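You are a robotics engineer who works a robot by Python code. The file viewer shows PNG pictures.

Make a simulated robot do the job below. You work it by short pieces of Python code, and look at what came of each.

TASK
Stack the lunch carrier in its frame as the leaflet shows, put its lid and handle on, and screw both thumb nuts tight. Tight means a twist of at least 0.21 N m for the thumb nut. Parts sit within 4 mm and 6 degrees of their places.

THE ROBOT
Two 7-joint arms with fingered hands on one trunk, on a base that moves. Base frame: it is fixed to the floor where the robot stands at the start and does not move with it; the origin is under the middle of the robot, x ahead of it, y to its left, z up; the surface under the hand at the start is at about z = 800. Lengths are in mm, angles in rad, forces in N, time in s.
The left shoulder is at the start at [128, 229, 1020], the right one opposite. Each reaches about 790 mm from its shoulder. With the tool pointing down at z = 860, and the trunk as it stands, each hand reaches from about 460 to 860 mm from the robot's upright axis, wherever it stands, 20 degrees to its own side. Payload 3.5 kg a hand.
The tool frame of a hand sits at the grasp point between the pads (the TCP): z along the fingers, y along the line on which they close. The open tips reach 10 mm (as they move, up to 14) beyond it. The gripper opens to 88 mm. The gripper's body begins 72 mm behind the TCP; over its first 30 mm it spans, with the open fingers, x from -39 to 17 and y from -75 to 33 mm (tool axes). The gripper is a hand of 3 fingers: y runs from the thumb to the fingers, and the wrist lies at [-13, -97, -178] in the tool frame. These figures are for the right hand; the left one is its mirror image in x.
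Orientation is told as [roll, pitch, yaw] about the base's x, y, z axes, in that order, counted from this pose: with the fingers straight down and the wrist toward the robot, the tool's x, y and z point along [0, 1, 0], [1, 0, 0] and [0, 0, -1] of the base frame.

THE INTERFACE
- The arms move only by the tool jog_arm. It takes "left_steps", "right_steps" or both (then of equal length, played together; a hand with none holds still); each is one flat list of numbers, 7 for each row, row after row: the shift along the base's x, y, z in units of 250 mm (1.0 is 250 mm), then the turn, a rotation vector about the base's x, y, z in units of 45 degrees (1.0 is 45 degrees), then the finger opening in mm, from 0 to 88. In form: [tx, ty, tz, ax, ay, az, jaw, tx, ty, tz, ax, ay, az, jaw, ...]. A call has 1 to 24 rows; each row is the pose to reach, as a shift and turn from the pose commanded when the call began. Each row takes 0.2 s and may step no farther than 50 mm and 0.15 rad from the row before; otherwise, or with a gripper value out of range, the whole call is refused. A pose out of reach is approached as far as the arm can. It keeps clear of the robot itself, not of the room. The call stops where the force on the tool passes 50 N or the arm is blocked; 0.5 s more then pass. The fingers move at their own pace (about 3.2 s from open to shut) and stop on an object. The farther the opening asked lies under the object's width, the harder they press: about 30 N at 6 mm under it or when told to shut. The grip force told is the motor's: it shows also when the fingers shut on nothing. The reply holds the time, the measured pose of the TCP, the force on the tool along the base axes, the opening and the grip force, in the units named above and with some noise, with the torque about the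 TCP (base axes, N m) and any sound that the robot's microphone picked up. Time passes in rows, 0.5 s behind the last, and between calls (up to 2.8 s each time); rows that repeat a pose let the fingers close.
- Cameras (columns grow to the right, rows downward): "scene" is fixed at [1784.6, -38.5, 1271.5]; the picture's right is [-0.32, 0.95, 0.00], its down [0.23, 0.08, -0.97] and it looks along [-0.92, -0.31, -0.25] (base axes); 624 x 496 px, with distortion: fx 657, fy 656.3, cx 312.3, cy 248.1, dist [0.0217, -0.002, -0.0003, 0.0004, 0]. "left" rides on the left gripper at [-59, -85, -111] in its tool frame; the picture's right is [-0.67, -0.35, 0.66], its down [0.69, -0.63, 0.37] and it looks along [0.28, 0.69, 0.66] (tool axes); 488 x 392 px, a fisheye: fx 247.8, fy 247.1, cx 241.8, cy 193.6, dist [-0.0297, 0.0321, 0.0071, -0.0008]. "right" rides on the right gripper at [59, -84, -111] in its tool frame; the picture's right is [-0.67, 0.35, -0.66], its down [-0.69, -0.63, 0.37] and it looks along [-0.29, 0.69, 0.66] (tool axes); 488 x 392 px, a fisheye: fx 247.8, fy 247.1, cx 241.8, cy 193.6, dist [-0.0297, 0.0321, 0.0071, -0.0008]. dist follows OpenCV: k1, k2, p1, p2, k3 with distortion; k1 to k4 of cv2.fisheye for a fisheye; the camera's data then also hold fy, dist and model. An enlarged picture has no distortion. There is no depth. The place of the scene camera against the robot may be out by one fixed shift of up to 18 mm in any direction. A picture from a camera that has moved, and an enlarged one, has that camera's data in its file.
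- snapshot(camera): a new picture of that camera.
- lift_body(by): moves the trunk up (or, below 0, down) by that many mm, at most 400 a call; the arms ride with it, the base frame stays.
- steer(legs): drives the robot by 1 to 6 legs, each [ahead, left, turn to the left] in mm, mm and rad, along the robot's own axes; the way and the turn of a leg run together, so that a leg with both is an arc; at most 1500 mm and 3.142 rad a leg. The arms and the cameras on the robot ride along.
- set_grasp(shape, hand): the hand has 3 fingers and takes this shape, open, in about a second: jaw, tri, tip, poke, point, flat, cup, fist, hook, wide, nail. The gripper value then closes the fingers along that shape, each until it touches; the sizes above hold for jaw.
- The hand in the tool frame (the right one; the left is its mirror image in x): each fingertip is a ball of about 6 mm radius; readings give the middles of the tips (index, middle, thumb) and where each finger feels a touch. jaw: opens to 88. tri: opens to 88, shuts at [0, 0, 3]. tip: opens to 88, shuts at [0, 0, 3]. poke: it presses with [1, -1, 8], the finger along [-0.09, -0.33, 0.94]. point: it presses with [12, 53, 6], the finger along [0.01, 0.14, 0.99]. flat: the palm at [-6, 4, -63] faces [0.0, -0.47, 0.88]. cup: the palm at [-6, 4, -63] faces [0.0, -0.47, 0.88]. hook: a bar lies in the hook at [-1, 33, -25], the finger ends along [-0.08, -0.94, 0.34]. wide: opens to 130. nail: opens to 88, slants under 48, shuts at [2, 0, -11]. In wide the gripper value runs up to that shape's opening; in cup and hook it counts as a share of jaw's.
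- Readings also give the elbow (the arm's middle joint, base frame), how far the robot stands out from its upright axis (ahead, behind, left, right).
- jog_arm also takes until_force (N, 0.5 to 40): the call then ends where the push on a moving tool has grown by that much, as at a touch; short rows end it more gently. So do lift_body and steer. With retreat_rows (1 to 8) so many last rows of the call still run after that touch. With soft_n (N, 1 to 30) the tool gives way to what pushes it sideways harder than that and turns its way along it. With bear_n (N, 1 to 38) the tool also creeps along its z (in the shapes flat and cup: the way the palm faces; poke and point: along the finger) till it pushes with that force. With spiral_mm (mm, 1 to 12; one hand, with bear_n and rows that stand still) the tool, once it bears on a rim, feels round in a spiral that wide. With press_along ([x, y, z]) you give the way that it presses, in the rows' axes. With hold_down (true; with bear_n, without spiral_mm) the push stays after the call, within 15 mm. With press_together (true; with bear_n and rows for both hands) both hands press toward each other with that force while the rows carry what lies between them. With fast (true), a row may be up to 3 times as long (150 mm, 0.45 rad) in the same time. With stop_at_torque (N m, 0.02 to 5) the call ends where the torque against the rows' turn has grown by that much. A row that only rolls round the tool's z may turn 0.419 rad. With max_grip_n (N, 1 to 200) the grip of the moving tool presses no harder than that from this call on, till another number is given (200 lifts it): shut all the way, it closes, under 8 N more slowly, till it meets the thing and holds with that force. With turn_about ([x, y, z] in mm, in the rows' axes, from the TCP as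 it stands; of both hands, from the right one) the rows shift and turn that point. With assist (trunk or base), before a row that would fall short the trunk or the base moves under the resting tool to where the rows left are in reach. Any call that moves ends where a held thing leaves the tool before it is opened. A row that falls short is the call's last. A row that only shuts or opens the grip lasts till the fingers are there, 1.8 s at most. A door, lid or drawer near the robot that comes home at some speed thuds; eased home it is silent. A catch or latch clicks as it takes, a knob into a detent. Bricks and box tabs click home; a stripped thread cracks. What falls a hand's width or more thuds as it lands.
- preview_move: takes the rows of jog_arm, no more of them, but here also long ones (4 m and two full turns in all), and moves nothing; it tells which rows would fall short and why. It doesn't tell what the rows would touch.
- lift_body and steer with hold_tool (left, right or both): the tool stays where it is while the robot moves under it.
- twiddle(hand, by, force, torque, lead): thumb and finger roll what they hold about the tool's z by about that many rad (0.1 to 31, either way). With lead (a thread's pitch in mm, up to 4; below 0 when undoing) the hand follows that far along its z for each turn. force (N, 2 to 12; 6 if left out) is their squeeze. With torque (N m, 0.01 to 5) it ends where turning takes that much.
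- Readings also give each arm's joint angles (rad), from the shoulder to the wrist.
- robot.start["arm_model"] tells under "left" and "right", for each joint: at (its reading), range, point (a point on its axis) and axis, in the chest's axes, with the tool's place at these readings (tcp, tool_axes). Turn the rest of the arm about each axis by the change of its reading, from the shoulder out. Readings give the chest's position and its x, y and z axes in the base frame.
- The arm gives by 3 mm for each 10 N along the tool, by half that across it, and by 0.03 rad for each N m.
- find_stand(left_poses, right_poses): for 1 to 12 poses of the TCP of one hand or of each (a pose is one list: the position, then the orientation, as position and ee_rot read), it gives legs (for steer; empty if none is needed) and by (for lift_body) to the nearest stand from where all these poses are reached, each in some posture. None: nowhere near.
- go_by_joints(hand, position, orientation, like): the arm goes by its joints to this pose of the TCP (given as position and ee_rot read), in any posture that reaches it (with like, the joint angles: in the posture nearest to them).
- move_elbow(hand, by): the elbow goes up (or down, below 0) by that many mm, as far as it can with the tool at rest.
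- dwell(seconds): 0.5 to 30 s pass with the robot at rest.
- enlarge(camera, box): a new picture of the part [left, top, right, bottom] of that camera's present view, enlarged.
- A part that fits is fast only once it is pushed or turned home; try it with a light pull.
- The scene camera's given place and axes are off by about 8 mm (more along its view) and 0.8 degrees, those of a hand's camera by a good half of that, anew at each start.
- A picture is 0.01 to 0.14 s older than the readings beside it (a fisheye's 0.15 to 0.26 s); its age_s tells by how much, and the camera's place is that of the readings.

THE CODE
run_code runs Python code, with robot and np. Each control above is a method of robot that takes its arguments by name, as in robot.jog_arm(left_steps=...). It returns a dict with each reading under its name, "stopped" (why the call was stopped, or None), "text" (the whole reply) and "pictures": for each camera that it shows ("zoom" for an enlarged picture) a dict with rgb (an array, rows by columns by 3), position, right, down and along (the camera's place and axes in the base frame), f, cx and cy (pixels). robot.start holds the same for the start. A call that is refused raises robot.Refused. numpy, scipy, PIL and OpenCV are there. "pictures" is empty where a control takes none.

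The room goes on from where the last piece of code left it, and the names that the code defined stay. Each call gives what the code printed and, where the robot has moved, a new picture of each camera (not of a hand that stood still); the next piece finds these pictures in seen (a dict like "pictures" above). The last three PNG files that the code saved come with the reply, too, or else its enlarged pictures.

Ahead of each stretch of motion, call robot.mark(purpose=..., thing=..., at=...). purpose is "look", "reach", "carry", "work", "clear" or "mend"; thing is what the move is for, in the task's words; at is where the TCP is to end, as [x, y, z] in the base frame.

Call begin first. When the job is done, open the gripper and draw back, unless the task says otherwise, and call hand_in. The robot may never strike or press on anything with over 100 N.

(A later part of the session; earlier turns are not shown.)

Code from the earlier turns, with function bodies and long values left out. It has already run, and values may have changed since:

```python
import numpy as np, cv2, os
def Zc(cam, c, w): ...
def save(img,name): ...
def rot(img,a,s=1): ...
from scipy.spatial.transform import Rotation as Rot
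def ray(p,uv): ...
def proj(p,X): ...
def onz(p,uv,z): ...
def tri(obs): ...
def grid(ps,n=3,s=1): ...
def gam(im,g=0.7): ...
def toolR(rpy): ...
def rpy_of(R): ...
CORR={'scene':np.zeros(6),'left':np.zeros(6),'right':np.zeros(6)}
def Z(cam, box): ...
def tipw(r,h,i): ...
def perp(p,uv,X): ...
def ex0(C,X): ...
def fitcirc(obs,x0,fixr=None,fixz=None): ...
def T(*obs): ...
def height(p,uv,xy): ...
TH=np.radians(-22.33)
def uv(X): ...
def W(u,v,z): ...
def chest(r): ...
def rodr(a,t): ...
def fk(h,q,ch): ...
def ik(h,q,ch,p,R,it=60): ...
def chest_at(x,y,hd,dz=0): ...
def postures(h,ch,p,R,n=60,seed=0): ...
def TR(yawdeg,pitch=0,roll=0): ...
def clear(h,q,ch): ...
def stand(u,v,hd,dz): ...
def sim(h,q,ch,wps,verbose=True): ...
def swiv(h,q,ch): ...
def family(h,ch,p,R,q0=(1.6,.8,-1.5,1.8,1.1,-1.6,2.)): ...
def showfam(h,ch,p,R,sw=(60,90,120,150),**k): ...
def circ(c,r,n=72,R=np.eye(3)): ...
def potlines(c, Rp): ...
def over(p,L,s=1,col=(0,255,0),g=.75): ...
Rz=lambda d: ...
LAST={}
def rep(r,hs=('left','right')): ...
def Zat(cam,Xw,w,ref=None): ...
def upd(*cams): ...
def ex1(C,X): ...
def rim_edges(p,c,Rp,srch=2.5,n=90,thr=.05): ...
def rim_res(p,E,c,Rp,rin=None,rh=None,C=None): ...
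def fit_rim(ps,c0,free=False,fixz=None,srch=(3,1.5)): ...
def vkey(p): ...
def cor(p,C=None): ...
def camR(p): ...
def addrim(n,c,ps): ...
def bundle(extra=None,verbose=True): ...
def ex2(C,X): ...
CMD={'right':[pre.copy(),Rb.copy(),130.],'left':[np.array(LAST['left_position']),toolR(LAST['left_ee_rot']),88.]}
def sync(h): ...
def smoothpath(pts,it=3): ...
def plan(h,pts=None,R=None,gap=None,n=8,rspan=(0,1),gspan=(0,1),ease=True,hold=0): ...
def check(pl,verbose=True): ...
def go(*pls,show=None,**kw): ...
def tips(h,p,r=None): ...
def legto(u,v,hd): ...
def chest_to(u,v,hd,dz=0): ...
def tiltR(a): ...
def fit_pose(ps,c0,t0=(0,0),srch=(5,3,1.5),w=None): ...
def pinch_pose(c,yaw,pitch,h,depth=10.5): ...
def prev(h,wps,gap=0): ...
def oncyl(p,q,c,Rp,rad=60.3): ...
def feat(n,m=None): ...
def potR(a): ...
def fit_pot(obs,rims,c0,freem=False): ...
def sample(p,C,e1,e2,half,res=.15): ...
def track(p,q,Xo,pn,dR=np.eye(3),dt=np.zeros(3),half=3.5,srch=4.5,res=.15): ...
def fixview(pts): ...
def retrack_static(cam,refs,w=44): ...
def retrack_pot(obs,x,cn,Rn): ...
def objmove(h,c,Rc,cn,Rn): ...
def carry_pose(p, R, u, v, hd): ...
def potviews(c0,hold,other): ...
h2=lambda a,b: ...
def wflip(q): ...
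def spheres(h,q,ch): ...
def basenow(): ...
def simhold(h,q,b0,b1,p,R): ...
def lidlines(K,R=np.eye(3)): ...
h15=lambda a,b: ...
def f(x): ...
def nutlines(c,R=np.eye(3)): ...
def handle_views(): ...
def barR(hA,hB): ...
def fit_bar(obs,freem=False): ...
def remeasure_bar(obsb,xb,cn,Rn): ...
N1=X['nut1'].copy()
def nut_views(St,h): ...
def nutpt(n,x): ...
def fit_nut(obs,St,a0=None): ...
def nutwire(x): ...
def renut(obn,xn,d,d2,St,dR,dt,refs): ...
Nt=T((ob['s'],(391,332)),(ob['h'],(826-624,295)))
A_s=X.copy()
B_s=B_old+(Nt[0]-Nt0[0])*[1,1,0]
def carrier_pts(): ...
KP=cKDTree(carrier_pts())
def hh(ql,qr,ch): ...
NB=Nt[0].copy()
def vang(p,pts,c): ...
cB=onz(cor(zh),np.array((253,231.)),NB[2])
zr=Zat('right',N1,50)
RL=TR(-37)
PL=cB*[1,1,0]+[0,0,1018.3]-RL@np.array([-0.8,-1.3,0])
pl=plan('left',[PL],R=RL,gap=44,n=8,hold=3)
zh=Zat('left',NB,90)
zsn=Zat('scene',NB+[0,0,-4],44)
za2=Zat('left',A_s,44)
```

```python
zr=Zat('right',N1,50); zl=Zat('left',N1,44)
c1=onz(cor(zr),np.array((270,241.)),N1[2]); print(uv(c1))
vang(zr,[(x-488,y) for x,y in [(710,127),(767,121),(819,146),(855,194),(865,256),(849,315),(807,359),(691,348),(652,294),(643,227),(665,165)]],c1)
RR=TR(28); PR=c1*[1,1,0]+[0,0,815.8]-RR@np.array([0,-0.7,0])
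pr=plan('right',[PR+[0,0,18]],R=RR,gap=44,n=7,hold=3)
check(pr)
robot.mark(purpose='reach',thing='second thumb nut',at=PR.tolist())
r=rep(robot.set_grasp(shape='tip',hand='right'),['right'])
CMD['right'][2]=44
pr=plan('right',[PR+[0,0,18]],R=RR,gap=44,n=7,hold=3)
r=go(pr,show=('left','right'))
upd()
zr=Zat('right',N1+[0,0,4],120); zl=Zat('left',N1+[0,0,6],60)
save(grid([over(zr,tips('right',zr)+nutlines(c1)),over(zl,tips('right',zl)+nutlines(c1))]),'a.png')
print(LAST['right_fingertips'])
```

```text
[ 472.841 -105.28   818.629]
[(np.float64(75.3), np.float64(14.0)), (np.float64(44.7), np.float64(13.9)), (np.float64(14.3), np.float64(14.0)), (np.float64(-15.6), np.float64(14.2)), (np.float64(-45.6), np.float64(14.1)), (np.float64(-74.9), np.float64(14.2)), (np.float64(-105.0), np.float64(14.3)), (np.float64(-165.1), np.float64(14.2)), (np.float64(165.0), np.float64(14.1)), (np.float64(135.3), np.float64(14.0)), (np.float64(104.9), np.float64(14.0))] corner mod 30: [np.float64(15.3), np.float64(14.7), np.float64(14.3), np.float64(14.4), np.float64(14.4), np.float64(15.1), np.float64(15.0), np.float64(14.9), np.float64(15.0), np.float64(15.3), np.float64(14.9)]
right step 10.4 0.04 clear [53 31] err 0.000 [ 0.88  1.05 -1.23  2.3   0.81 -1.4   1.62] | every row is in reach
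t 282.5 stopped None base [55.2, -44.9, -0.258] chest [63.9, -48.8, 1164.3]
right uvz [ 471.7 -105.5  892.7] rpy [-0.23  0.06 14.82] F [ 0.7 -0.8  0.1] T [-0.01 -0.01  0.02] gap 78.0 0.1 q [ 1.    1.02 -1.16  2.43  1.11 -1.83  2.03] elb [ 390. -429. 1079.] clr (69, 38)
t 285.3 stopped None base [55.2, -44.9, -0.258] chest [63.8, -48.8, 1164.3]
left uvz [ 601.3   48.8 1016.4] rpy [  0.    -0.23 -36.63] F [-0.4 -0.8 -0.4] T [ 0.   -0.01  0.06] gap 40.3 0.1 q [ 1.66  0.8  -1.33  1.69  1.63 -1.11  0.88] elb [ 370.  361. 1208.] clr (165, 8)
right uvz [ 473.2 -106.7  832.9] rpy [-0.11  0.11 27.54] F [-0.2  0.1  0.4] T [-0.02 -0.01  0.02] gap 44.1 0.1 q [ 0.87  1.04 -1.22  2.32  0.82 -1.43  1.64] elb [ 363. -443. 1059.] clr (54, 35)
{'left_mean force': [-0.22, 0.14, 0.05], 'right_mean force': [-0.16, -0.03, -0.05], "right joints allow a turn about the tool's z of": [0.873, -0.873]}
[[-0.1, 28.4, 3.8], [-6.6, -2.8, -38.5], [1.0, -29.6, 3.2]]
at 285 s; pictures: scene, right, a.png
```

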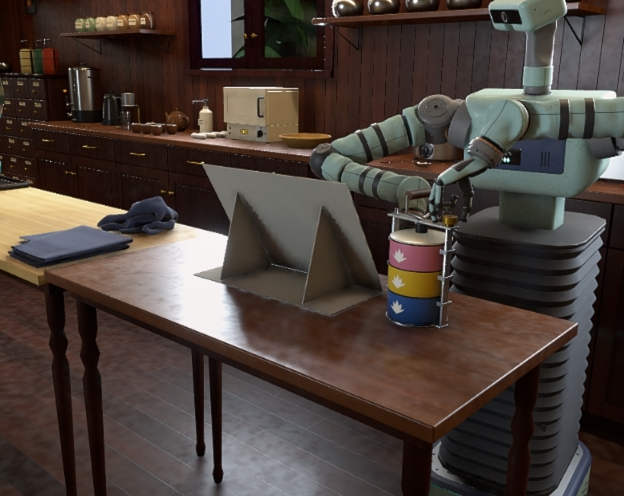

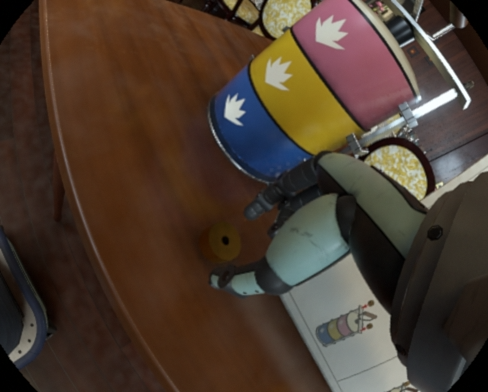

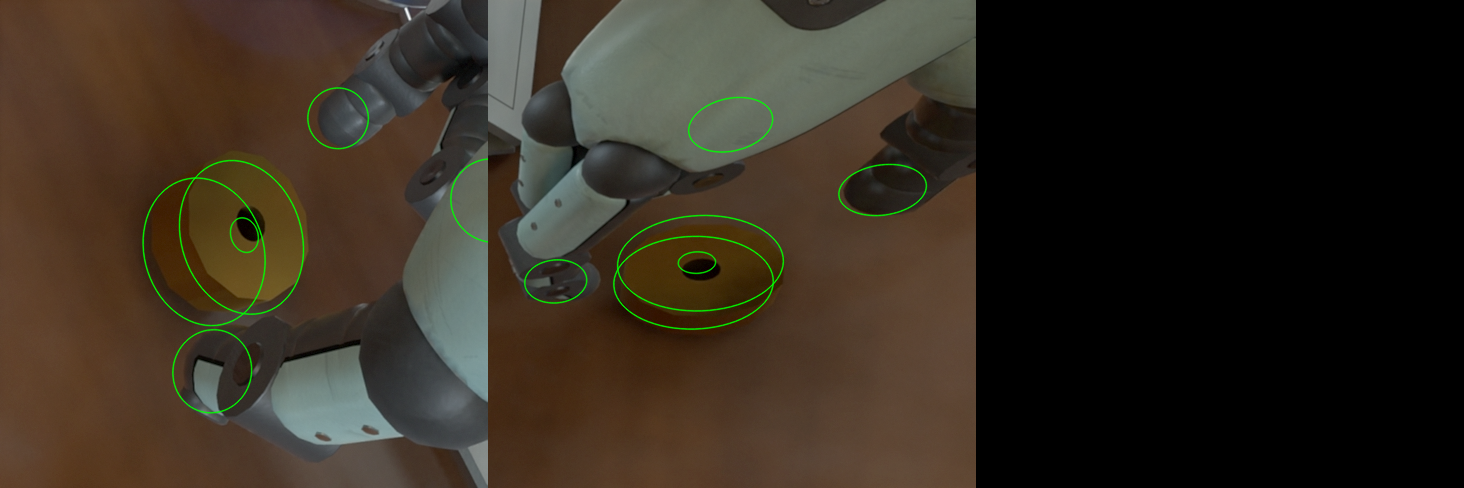

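```python
zr2=Zat('right',c1,64)
print(uv(onz(cor(zr),np.array((251,224.)),818.6)), uv(onz(cor(zl),np.array((701-488,269.)),818.6)))
X,e=T((zr,(251,224)),(zl,(701-488,269))); print(uv(X),e)
print(CORR['right'],CORR['left'],zr2.get('age_s'))
save(grid([over(zr2,nutlines(c1),g=.5),gam(zr2['rgb'],.5)]),'a.png')
```

```text
[ 475.436 -104.254  818.6  ] [ 471.881 -103.264  818.6  ]
[ 472.43  -103.059  821.259] [1.1, 1.1]
[-1.394 -1.005 -9.065  0.259 -0.27   0.401] [ 1.124 -1.048 -5.103  0.042  0.465 -0.599] 0.201
at 285 s; pictures: a.png
```

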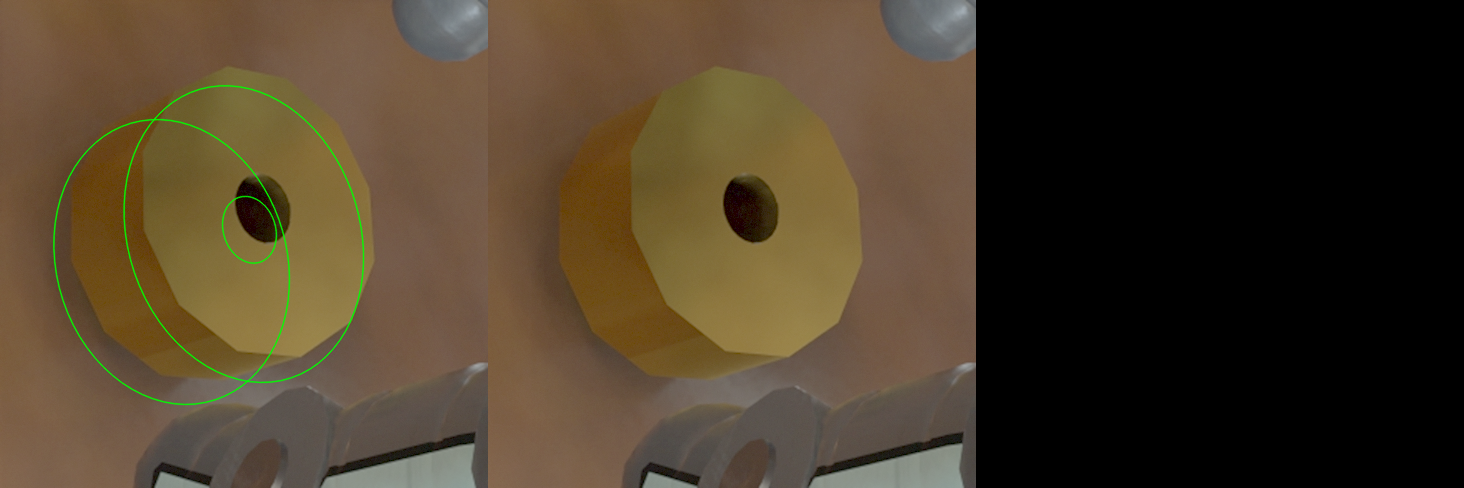

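```python
c2=onz(cor(zr),np.array((247,223.5)),818.6); print(uv(c2))
sync('right')
RR=TR(29.5); PR=c2*[1,1,0]+[0,0,816.0]-RR@np.array([0.5,0.0,0]); print(uv(PR))
pr=plan('right',[PR],R=RR,gap=36,n=4,hold=3)
r=go(pr)
upd('right','left')
zr=Zat('right',c2+[0,0,-4],110); zl=Zat('left',c2,50)
save(grid([over(zr,tips('right',zr)+nutlines(c2),g=.5),over(zl,tips('right',zl)+nutlines(c2),g=.5)]),'a.png')
print(LAST['right_fingertips'])
```

```text
[ 474.618 -103.803  818.6  ]
[ 474.864 -104.239  816.   ]
t 286.8 stopped None base [55.2, -44.9, -0.258] chest [63.8, -48.8, 1164.3]
right uvz [ 475.5 -103.7  817. ] rpy [ 0.06 -0.17 29.38] F [-0.1 -0.7 -0.2] T [0.01 0.03 0.01] gap 35.1 0.1 q [ 0.85  1.02 -1.24  2.27  0.76 -1.36  1.58] elb [ 362. -444. 1050.] clr (55, 29)
{'left_mean force': [-0.31, -0.04, 0.34], 'right_mean force': [0.09, -0.12, -0.23], "right joints allow a turn about the tool's z of": [1.047, -0.873]}
[[-0.2, 23.8, 3.1], [-6.6, -2.8, -38.5], [-0.2, -24.0, 2.6]]
at 287 s; pictures: scene, right, a.png
```

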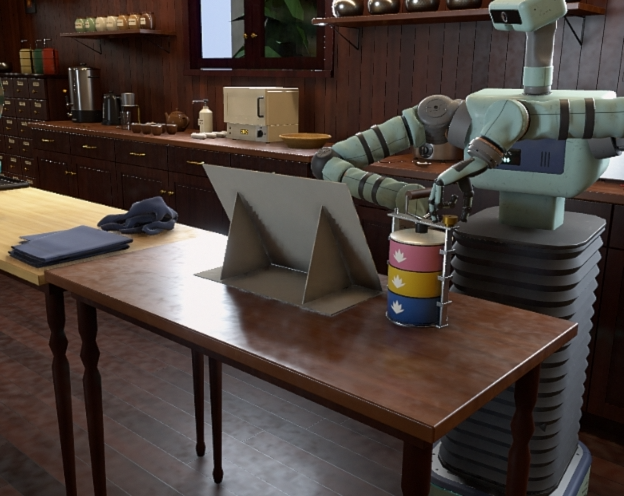

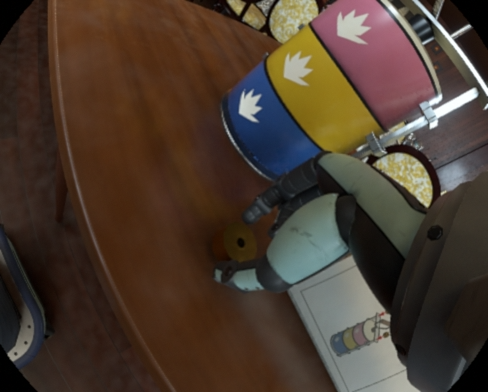

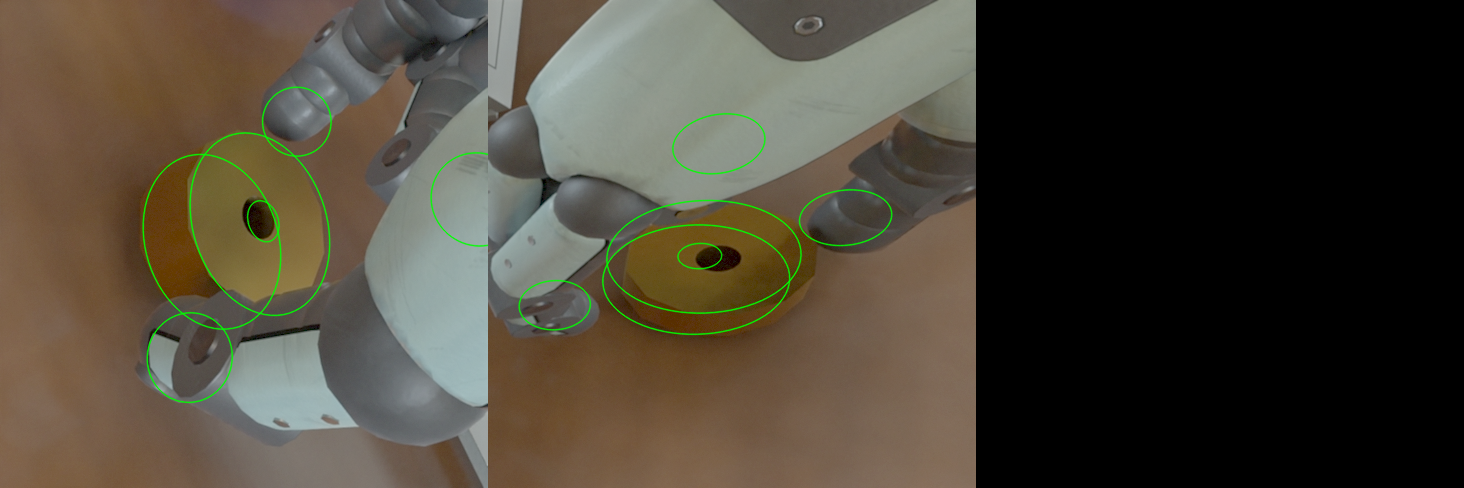

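```python
pr=plan('right',[CMD['right'][0]+[0,0,-1.0]],gap=0,n=1,hold=6)
r=go(pr,max_grip_n=6)
upd('right','left')
zr=Zat('right',c2+[0,0,-4],110); zl=Zat('left',c2,50)
save(grid([over(zr,tips('right',zr)+nutlines(c2),g=.5),over(zl,tips('right',zl)+nutlines(c2),g=.5)]),'a.png')
print(LAST['right_fingertips'])
```

```text
t 288.3 stopped None base [55.2, -44.9, -0.258] chest [63.9, -48.8, 1164.2]
right uvz [ 474.8 -103.1  817. ] rpy [ 0.06 -0.17 29.38] F [-0.3 -0.4 -0.8] T [ 0.02 -0.01  0.01] gap 23.7 6.0 q [ 0.85  1.02 -1.24  2.26  0.75 -1.36  1.58] elb [ 361. -442. 1048.] clr (54, 30)
{'left_mean force': [-0.12, 0.13, 0.02], 'right_mean force': [0.07, 0.16, 0.13], 'right_touch': [[-0.2, 13.3, 3.2], None, [0.0, -14.6, 1.7]], "right joints allow a turn about the tool's z of": [1.047, -0.873]}
[[-0.8, 16.4, 3.1], [-6.8, -2.4, -44.7], [0.5, -18.1, 1.8]]
at 288 s; pictures: scene, right, a.png
```

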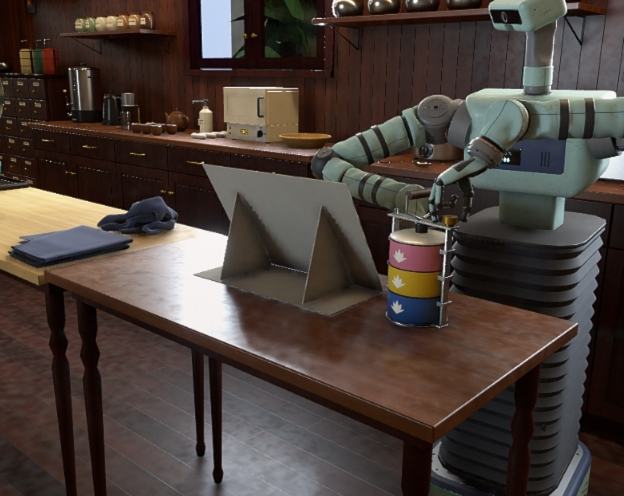

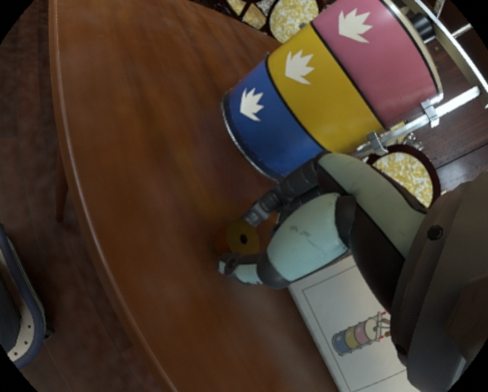

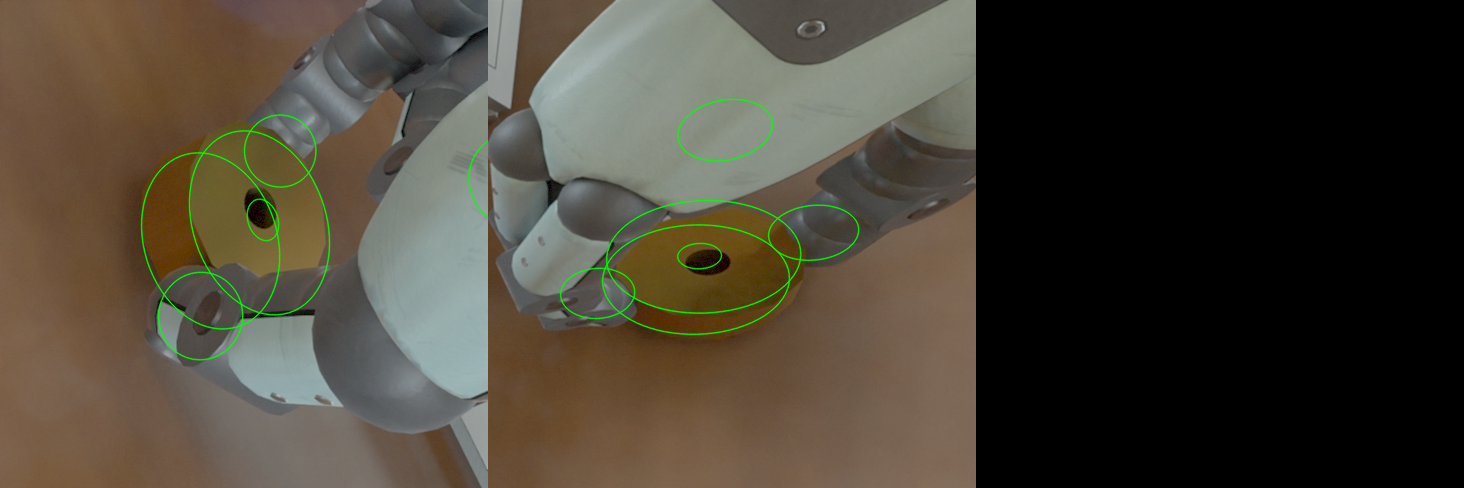

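```python
RR=TR(20)
PA=A_s+[0,0,27]-RR@np.array([0,-1.2,0])
pr=plan('right',[W(477,-104,860),W(493,-106,950),W(520,-102,1035),W(556,-92,1054),PA],R=RR,n=17,hold=3,rspan=(.15,.9))
check(pr)
P=CMD['right'][0]+pr['rows'][:,:3]*250
print(np.array([uv(p) for p in P]).round())
print('nut clearance',(KP.query(P-[0,0,7])[0]-17).round())
q=np.array(LAST['right_joint angles']); ch=chest(LAST); o=[]
for row in pr['rows']:
    q,e=ik('right',q,ch,CMD['right'][0]+row[:3]*250,Rot.from_rotvec(row[3:6]*np.pi/4).as_matrix()@CMD['right'][1]); o.append(hh(np.array(LAST['left_joint angles']),q,ch)[0])
print(o)
```

```text
right step 21.9 0.017 clear [51 11] err 0.000 [ 1.42  1.08 -1.02  2.07  1.58 -1.64  1.59] | every row is in reach
[[ 475. -104.  819.]
 [ 475. -104.  827.]
 [ 476. -104.  841.]
 [ 478. -104.  860.]
 [ 481. -105.  882.]
 [ 485. -105.  903.]
 [ 489. -105.  925.]
 [ 494. -105.  946.]
 [ 499. -105.  967.]
 [ 505. -104.  989.]
 [ 513. -103. 1009.]
 [ 523. -101. 1028.]
 [ 537.  -97. 1044.]
 [ 555.  -92. 1050.]
 [ 568.  -88. 1047.]
 [ 575.  -86. 1043.]
 [ 578.  -85. 1041.]
 [ 578.  -85. 1041.]
 [ 578.  -85. 1041.]
 [ 578.  -85. 1041.]]
nut clearance [64. 64. 63. 62. 60. 57. 54. 51. 46. 42. 31. 26. 25. 24. 22. 17. 16. 16. 16. 16.]
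[194, 189, 181, 172, 163, 155, 145, 135, 127, 122, 115, 108, 100, 90, 83, 78, 76, 76, 76, 76]
at 288 s; pictures: scene
```

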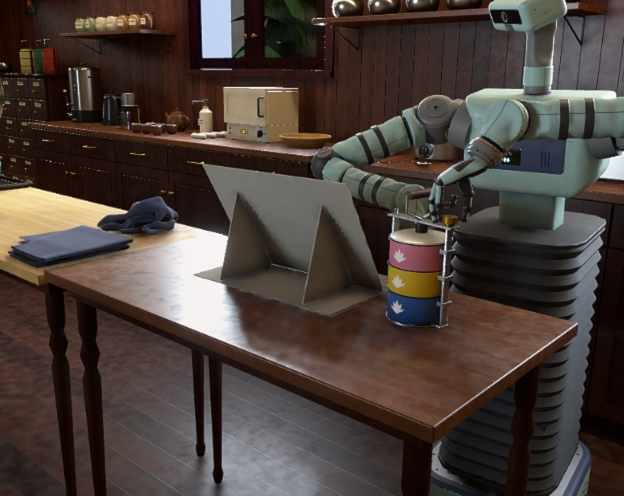

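```python
pr=plan('right',[W(476,-104,860),W(487,-108,950),W(506,-106,1036),W(550,-95,1056),PA],R=RR,n=17,hold=3,rspan=(.15,.9))
check(pr)
q=np.array(LAST['right_joint angles']); o=[]
for row in pr['rows']:
    q,e=ik('right',q,ch,CMD['right'][0]+row[:3]*250,Rot.from_rotvec(row[3:6]*np.pi/4).as_matrix()@CMD['right'][1]); o.append(clear('right',q,ch)[1])
print(o)
assert min(o)>=17 and 'every row' in robot.preview_move(right_steps=pr['rows'].ravel().tolist())['text']
robot.mark(purpose='carry',thing='second thumb nut',at=(PA-[0,0,21]).tolist())
r=go(pr,show=('left','right'))
upd()
def nv2():
    d=dict(s=Zat('scene',A_s+[0,0,12],40),h=Zat('right',A_s+[0,0,14],90),o=Zat('left',A_s+[0,0,12],66))
    save(gam(grid([d['s'],d['h'],d['o']]),.6),'a.png'); return d
d1=nv2(); print(LAST['right_fingertips'])
```

```text
right step 22.7 0.017 clear [52 17] err 0.000 [ 1.42  1.08 -1.02  2.07  1.58 -1.65  1.59] | every row is in reach
[29, 29, 29, 28, 27, 26, 25, 25, 17, 22, 22, 28, 36, 38, 34, 31, 29, 29, 29, 29]
t 292.4 stopped None base [55.2, -44.9, -0.258] chest [65.1, -47.6, 1163.5]
left uvz [ 601.3   48.9 1016.4] rpy [  0.    -0.23 -36.63] F [-0.1  0.4  0.3] T [-0.03 -0.03 -0.01] gap 40.3 0.1 q [ 1.66  0.8  -1.33  1.69  1.63 -1.11  0.88] elb [ 371.  360. 1211.] clr (167, 8)
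right uvz [ 578.9  -84.1 1042. ] rpy [-0.17 -0.34 20.38] F [-0.2 -0.2 -1. ] T [-0.02 -0.02 -0.01] gap 23.3 6.5 q [ 1.44  1.09 -1.03  2.09  1.59 -1.65  1.6 ] elb [ 420. -407. 1190.] clr (75, 28)
{'left_mean force': [-0.03, -0.16, -0.09], 'right_mean force': [0.3, -0.11, -0.71], 'right_touch': [[-0.4, 13.7, 3.4], None, [-0.4, -13.9, 2.2]], "right joints allow a turn about the tool's z of": [1.745, -2.094]}
[[-0.8, 16.4, 3.1], [-6.8, -2.0, -48.9], [0.5, -18.1, 1.8]]
at 292 s; pictures: scene, right, a.png
```

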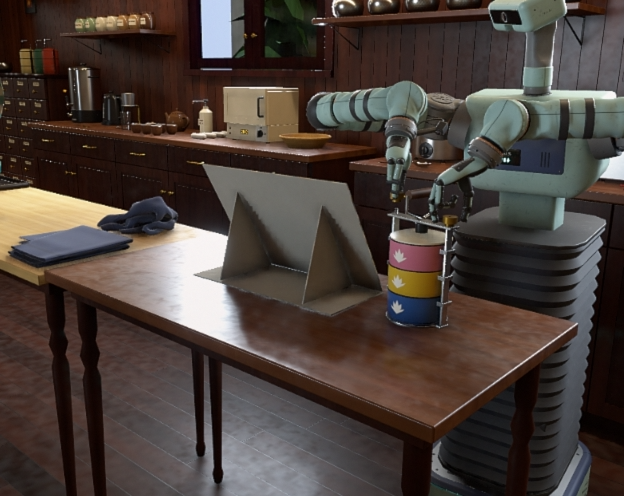

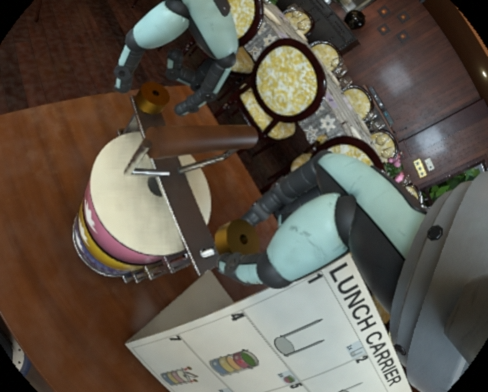

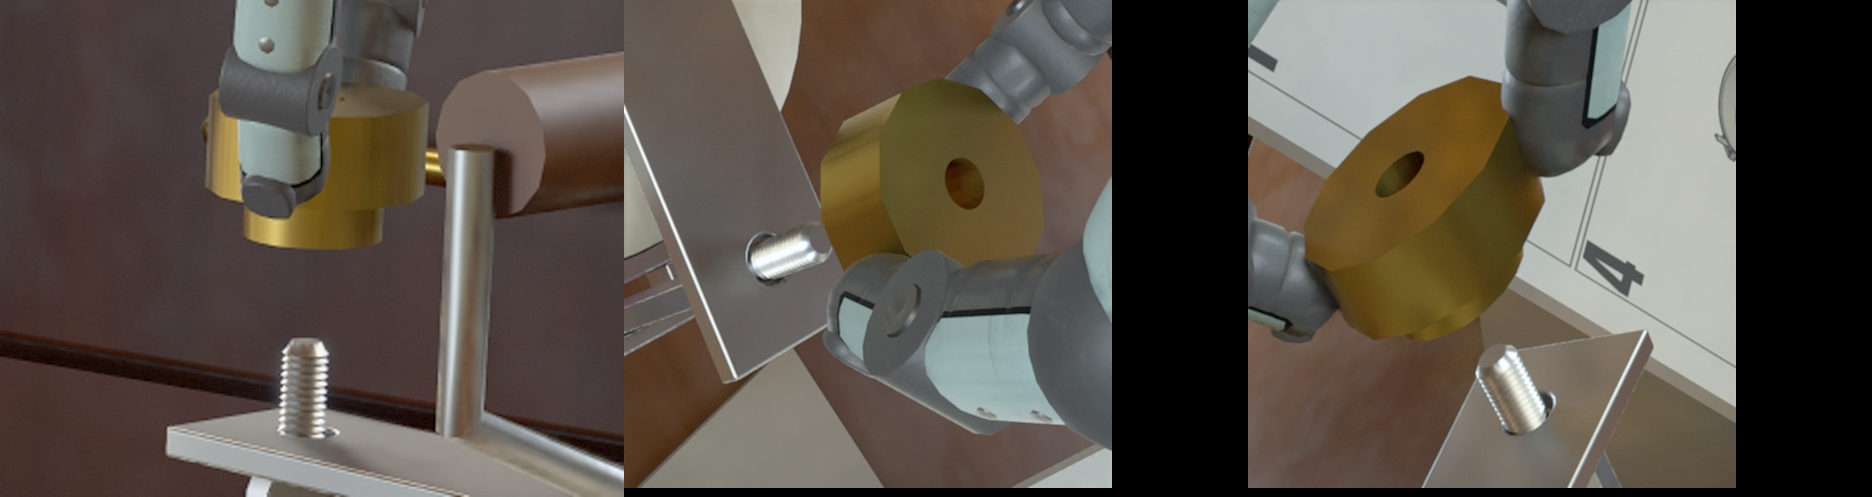

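```python
zrb=Zat('right',NB+[0,0,-4],120); zh=Zat('left',NB,90); zsn=Zat('scene',NB+[0,0,-4],44)
save(grid([over(zsn,tips('left',zsn)+nutlines(NB)),over(zh,tips('left',zh)+nutlines(NB)),over(zrb,tips('left',zrb)+nutlines(NB))]),'a.png')
```

```text
at 292 s; pictures: a.png
```

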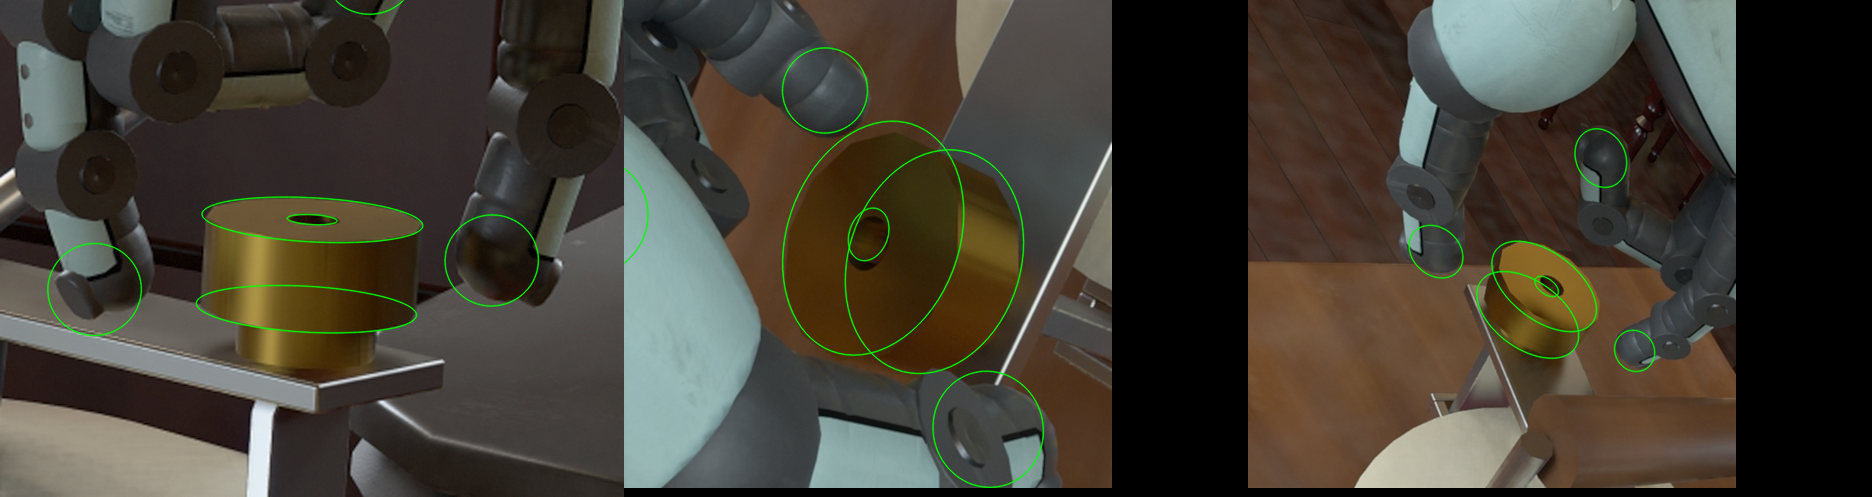

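```python
fixview([(d1['h'],np.array((195,241.)),A_s),(zrb,np.array((1550-1248,286.)),NB)])
fixview([(d1['o'],np.array((246,356.)),A_s),(zh,np.array((866-624,243.)),NB)])
print(perp(cor(d1['s']),np.array((306,340.)),A_s))
X,e=T((d1['s'],(319,100)),(d1['h'],(341,183)),(d1['o'],(151,174))); print(uv(X-A_s),e)
vo=[(222,76),(173,94),(116,138),(72,192),(57,240),(81,270),(197,214)]
vang(d1['o'],vo,X)
vh=[(944-624,78),(902-624,91),(881-624,136),(881-624,199),(1043-624,229),(1040-624,173)]
vang(d1['h'],vh,X)
print(np.degrees(TH))
```

```text
right view [-0.523  0.551 -1.052 -0.01  -0.018  0.005] [0.2, 0.1]
left view [ 0.071 -1.345 -1.054  0.028  0.005 -0.033] [0.2, 0.1]
[ 0.047 -0.559  0.327]
[-0.109  0.555 31.649] [0.5, 0.5, 0.3]
[(np.float64(-115.8), np.float64(14.2)), (np.float64(-86.2), np.float64(14.1)), (np.float64(-52.4), np.float64(13.6)), (np.float64(-16.5), np.float64(13.4)), (np.float64(20.7), np.float64(13.2)), (np.float64(64.7), np.float64(13.8)), (np.float64(131.9), np.float64(14.6))] corner mod 30: [np.float64(4.2), np.float64(3.8), np.float64(7.6), np.float64(13.5), np.float64(20.7), np.float64(4.7), np.float64(11.9)]
[(np.float64(59.3), np.float64(14.0)), (np.float64(91.9), np.float64(14.0)), (np.float64(123.4), np.float64(13.3)), (np.float64(157.6), np.float64(13.4)), (np.float64(-54.3), np.float64(14.6)), (np.float64(-24.2), np.float64(14.9))] corner mod 30: [np.float64(29.3), np.float64(1.9), np.float64(3.4), np.float64(7.6), np.float64(5.7), np.float64(5.8)]
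-22.33
at 292 s; pictures: none, as the robot has not moved
```

```python
obr=[(d1['h'],'top',np.array((341,183.))),(d1['o'],'top',np.array((151,174.))),(d1['s'],'bot',np.array((312.5,234.))),(d1['s'],'top',np.array((319,100.))),
 (d1['o'],(-4,0),np.array((222,76.))),(d1['o'],(-3,0),np.array((173,94.))),(d1['o'],(2,0),np.array((81,270.))),(d1['o'],(2,1),np.array((124,340.))),
 (d1['h'],(2,0),np.array((320,78.))),(d1['h'],(3,0),np.array((278,91.))),(d1['h'],(3,1),np.array((218,119.))),(d1['h'],(4,1),np.array((197,162.))),(d1['h'],(-2,0),np.array((419,229.)))]
xr=fit_nut(obr,A_s,-17.8)
save(grid([over(d1[k],nutwire(xr)+[circ(A_s,2)],g=.6) for k in 'sho']),'a.png')
```

```text
[0.4, 0.3, 0.1, 0.7, 0.1, 0.1, 0.3, 0.2, 0.7, 0.2, 0.1, 0.4, 0.5] tilt [0.783 1.248 4.307] bottom - stud tip [-0.424  0.603 13.73 ]
at 292 s; pictures: a.png
```

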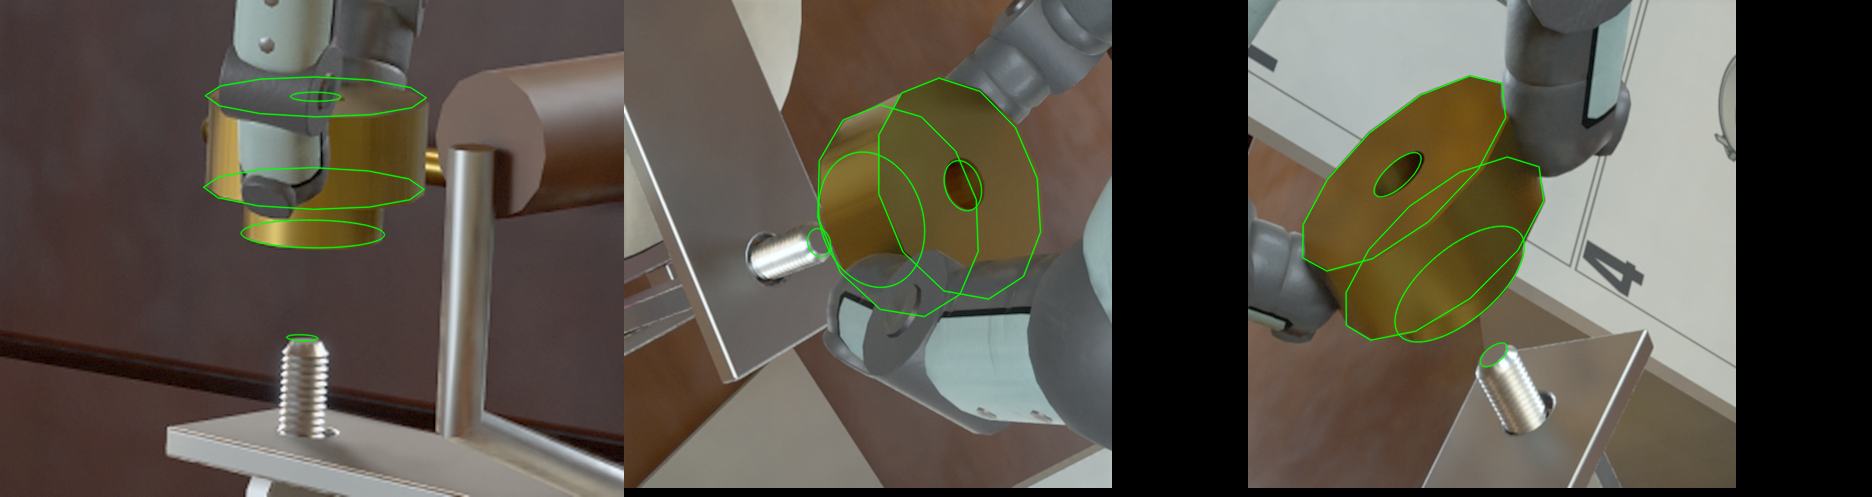

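```python
sync('right'); p0=CMD['right'][0].copy(); R0_=CMD['right'][1].copy()
pr=plan('right',[p0+W(0.4,-0.5,-12.0)],n=4,hold=3)
r=go(pr)
upd(); d2=nv2()
def renut2(obn,xn,d,d2,dR,dt):
    o2=[]
    for p,n,q in obn:
        pn=d2[{'scene':'s','right':'h','left':'o'}[p['cam']]]; qn,sc=track(p,q,nutpt(n,xn),pn,dR,dt,half=(10 if p['cam']=='scene' else 4.5))
        if sc>.6: o2.append((pn,n,qn))
    print([(p['cam'][0],n) for p,n,q in o2]); return o2,fit_nut(o2,A_s,xn[5])
zrb2=Zat('right',NB+[0,0,-4],120)
qn,sc=track(zrb,np.array((302,286.)),NB,zrb2,half=5); print(qn,sc)
CA=onz(cor(d1['h']),np.array((733-624,377.)),1002.3); qc,sc=track(d1['h'],np.array((733-624,377.)),CA,d2['h'],half=3); print(qc,sc)
fixview([(zrb2,qn,NB),(d2['h'],qc,CA)])
qs,sc=track(d1['o'],np.array((246,356.)),A_s,d2['o'],half=3); print(qs,sc)
CA2=onz(cor(d1['o']),np.array((1645-1248,332.)),1002.3); qc2,sc=track(d1['o'],np.array((1645-1248,332.)),CA2,d2['o'],half=3); print(qc2,sc)
zh2=Zat('left',NB,90); qb,sc=track(zh,np.array((242,243.)),NB,zh2,half=5)
fixview([(d2['o'],qc2,CA2),(zh2,qb,NB)])
obr2,xr2=renut2(obr,xr,d1,d2,np.eye(3),np.array(LAST['right_position'])-p0)
save(grid([over(d2[k],nutwire(xr2)+[circ(A_s,2)],g=.6) for k in 'sho']),'a.png')
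```

```text
t 294.1 stopped None base [55.2, -44.9, -0.258] chest [65.2, -47.5, 1163.5]
right uvz [ 578.7  -83.9 1030.6] rpy [-0.17 -0.34 20.38] F [-0.9 -0.2  0.1] T [ 0.    0.   -0.01] gap 23.6 5.7 q [ 1.41  1.08 -1.04  2.09  1.55 -1.64  1.61] elb [ 419. -409. 1180.] clr (72, 21)
{'left_mean force': [-0.31, -0.05, 0.27], 'right_mean force': [-0.03, -0.04, -0.76], 'right_touch': [[0.4, 12.2, 2.9], None, [-0.7, -14.5, 2.2]], "right joints allow a turn about the tool's z of": [1.745, -2.094]}
[305.096 281.384] 0.9803875088691711
[100.513 380.89 ] 0.791766345500946
right view [-1.363  1.939 -1.168 -0.019 -0.024 -0.001] [0.1, 0.2]
[262.684 373.69 ] 0.8722216486930847
[402.964 329.936] 0.984058141708374
left view [ 0.071 -1.286 -0.749  0.028  0.01  -0.006] [0.1, 0.0]
[('r', 'top'), ('l', 'top'), ('s', 'bot'), ('s', 'top'), ('l', (-4, 0)), ('l', (-3, 0)), ('l', (2, 0)), ('r', (2, 0)), ('r', (3, 0)), ('r', (3, 1)), ('r', (4, 1)), ('r', (-2, 0))]
[0.3, 0.2, 1.1, 1.6, 0.1, 0.2, 0.2, 0.2, 0.1, 3.8, 0.7, 0.3] tilt [ 0.907 -0.253  5.388] bottom - stud tip [ 0.349 -0.198  1.543]
at 294 s; pictures: scene, right, a.png
```

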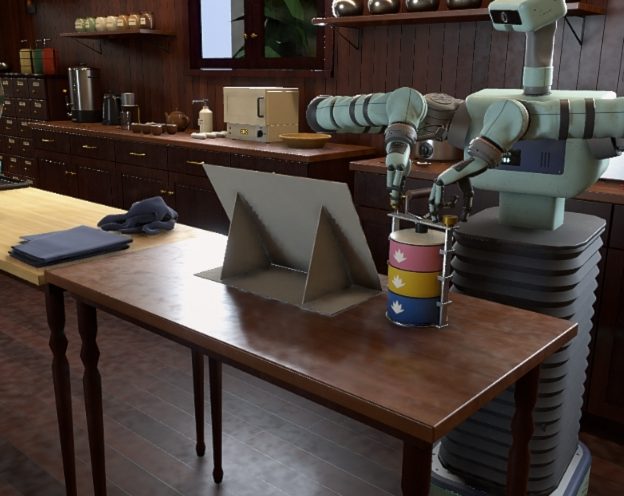

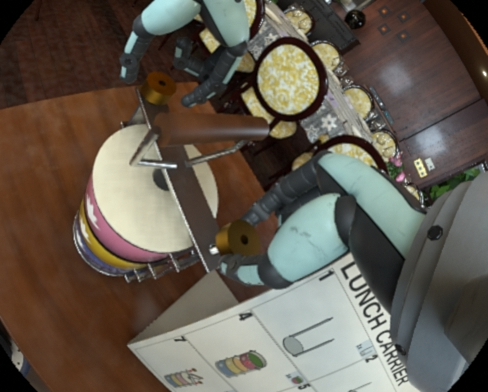

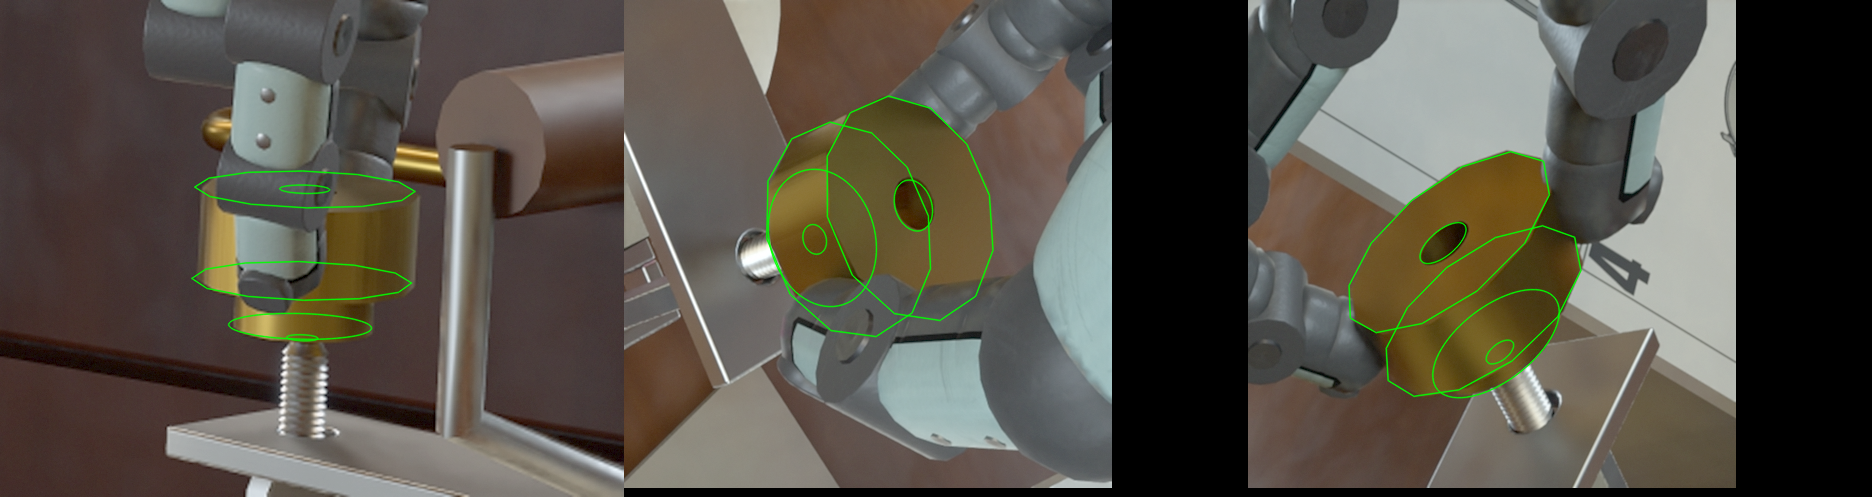

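```python
r=go(plan('right',n=14),bear_n=2.2)
sync('right')
upd(); d3=nv2(); print(LAST['right_fingertips'])
```

```text
t 297.2 stopped None base [55.2, -44.9, -0.258] chest [65.1, -47.2, 1163.6]
right uvz [ 578.2  -85.2 1020.5] rpy [-0.17 -0.34 20.44] F [1.  0.6 2.2] T [-0.03  0.01 -0.03] gap 23.7 5.8 q [ 1.39  1.08 -1.04  2.1   1.52 -1.62  1.6 ] elb [ 421. -409. 1173.] clr (69, 11)
{'left_mean force': [0.18, 0.0, 0.03], 'right_mean force': [0.29, 0.34, -0.48], 'right_touch': [[-0.8, 14.1, 3.9], None, [-0.2, -13.2, 1.6]], "right joints allow a turn about the tool's z of": [1.745, -2.094]}
[[-0.8, 16.4, 3.1], [-6.8, -2.0, -48.9], [-0.8, -18.2, 1.9]]
at 297 s; pictures: scene, right, a.png
```

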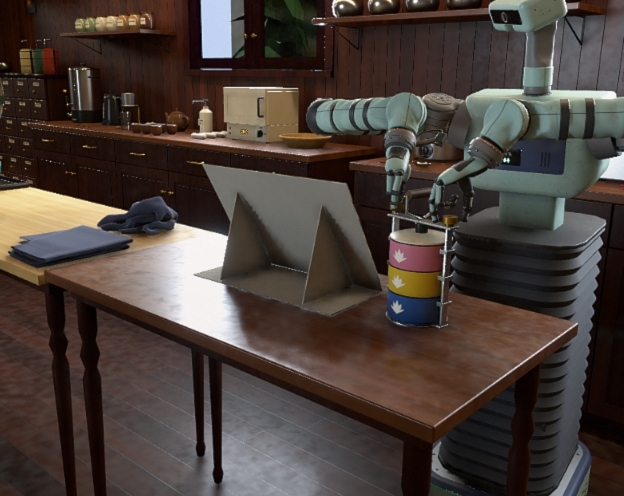

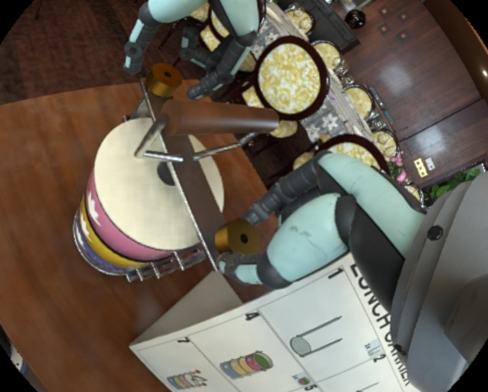

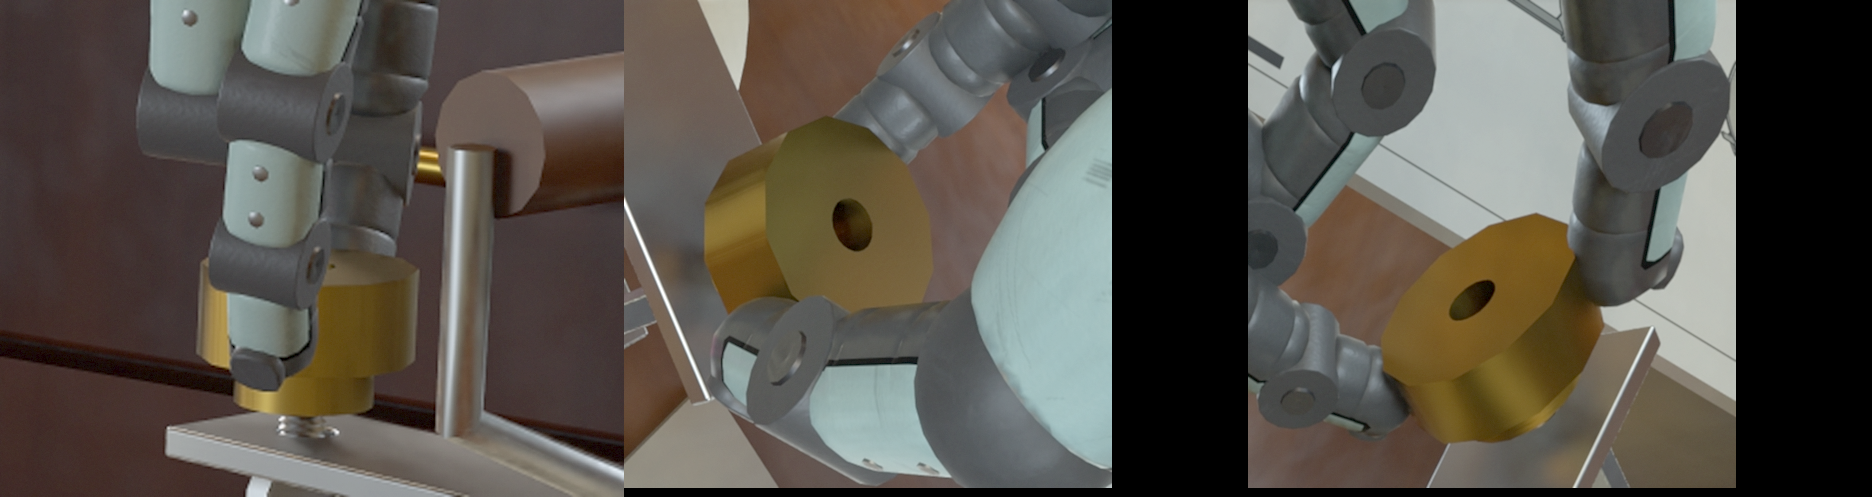

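```python
PL=CMD['left'][0]+RL@np.array([0,-1.0,0])+[0,0,0.8]
robot.mark(purpose='reach',thing='left thumb nut, to hold the carrier still',at=PL.tolist())
r=go(plan('left',[PL],gap=0,n=1,hold=7),max_grip_n=10,show=('left','right'))
upd()
def both():
    d=dict(sa=Zat('scene',A_s,40),sb=Zat('scene',B_s,40),ra=Zat('right',A_s,100),rb=Zat('right',B_s,80),la=Zat('left',A_s,66),lb=Zat('left',B_s,100))
    save(gam(grid([d['sa'],d['ra'],d['la']]),.6),'a.png'); save(gam(grid([d['sb'],d['lb'],d['rb']]),.6),'b.png'); return d
e1=both(); print(LAST['left_fingertips'],LAST['right_fingertips'])
```

```text
t 299.3 stopped None base [55.2, -44.9, -0.258] chest [65.2, -47.5, 1163.5]
left uvz [ 599.7   50.2 1018.4] rpy [  0.06  -0.34 -36.8 ] F [-0.2 -1.4 -0.3] T [-0.   -0.02 -0.03] gap 20.1 10.0 q [ 1.66  0.81 -1.33  1.69  1.64 -1.11  0.88] elb [ 374.  359. 1210.] clr (168, 8)
right uvz [ 578.2  -85.2 1020.3] rpy [-0.17 -0.29 20.27] F [-0.3  0.5  1.2] T [ 0.02  0.01 -0.02] gap 23.7 5.6 q [ 1.39  1.08 -1.04  2.1   1.52 -1.62  1.61] elb [ 421. -409. 1173.] clr (69, 12)
{'left_mean force': [0.19, -0.55, 0.02], 'left_touch': [[-0.2, 14.6, 4.4], None, [-0.3, -13.4, 1.6]], 'right_mean force': [0.76, 0.4, 1.73], 'right_touch': [[-0.3, 14.5, 3.4], None, [0.1, -12.3, 2.2]], "left joints allow a turn about the tool's z of": [1.745, -2.094]}
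[[0.2, 16.5, 3.5], [8.5, -3.6, -46.9], [-0.7, -17.1, 1.6]] [[-0.8, 16.4, 3.1], [-6.8, -2.0, -48.9], [-0.8, -18.2, 1.9]]
at 299 s; pictures: scene, left, a.png, b.png
```

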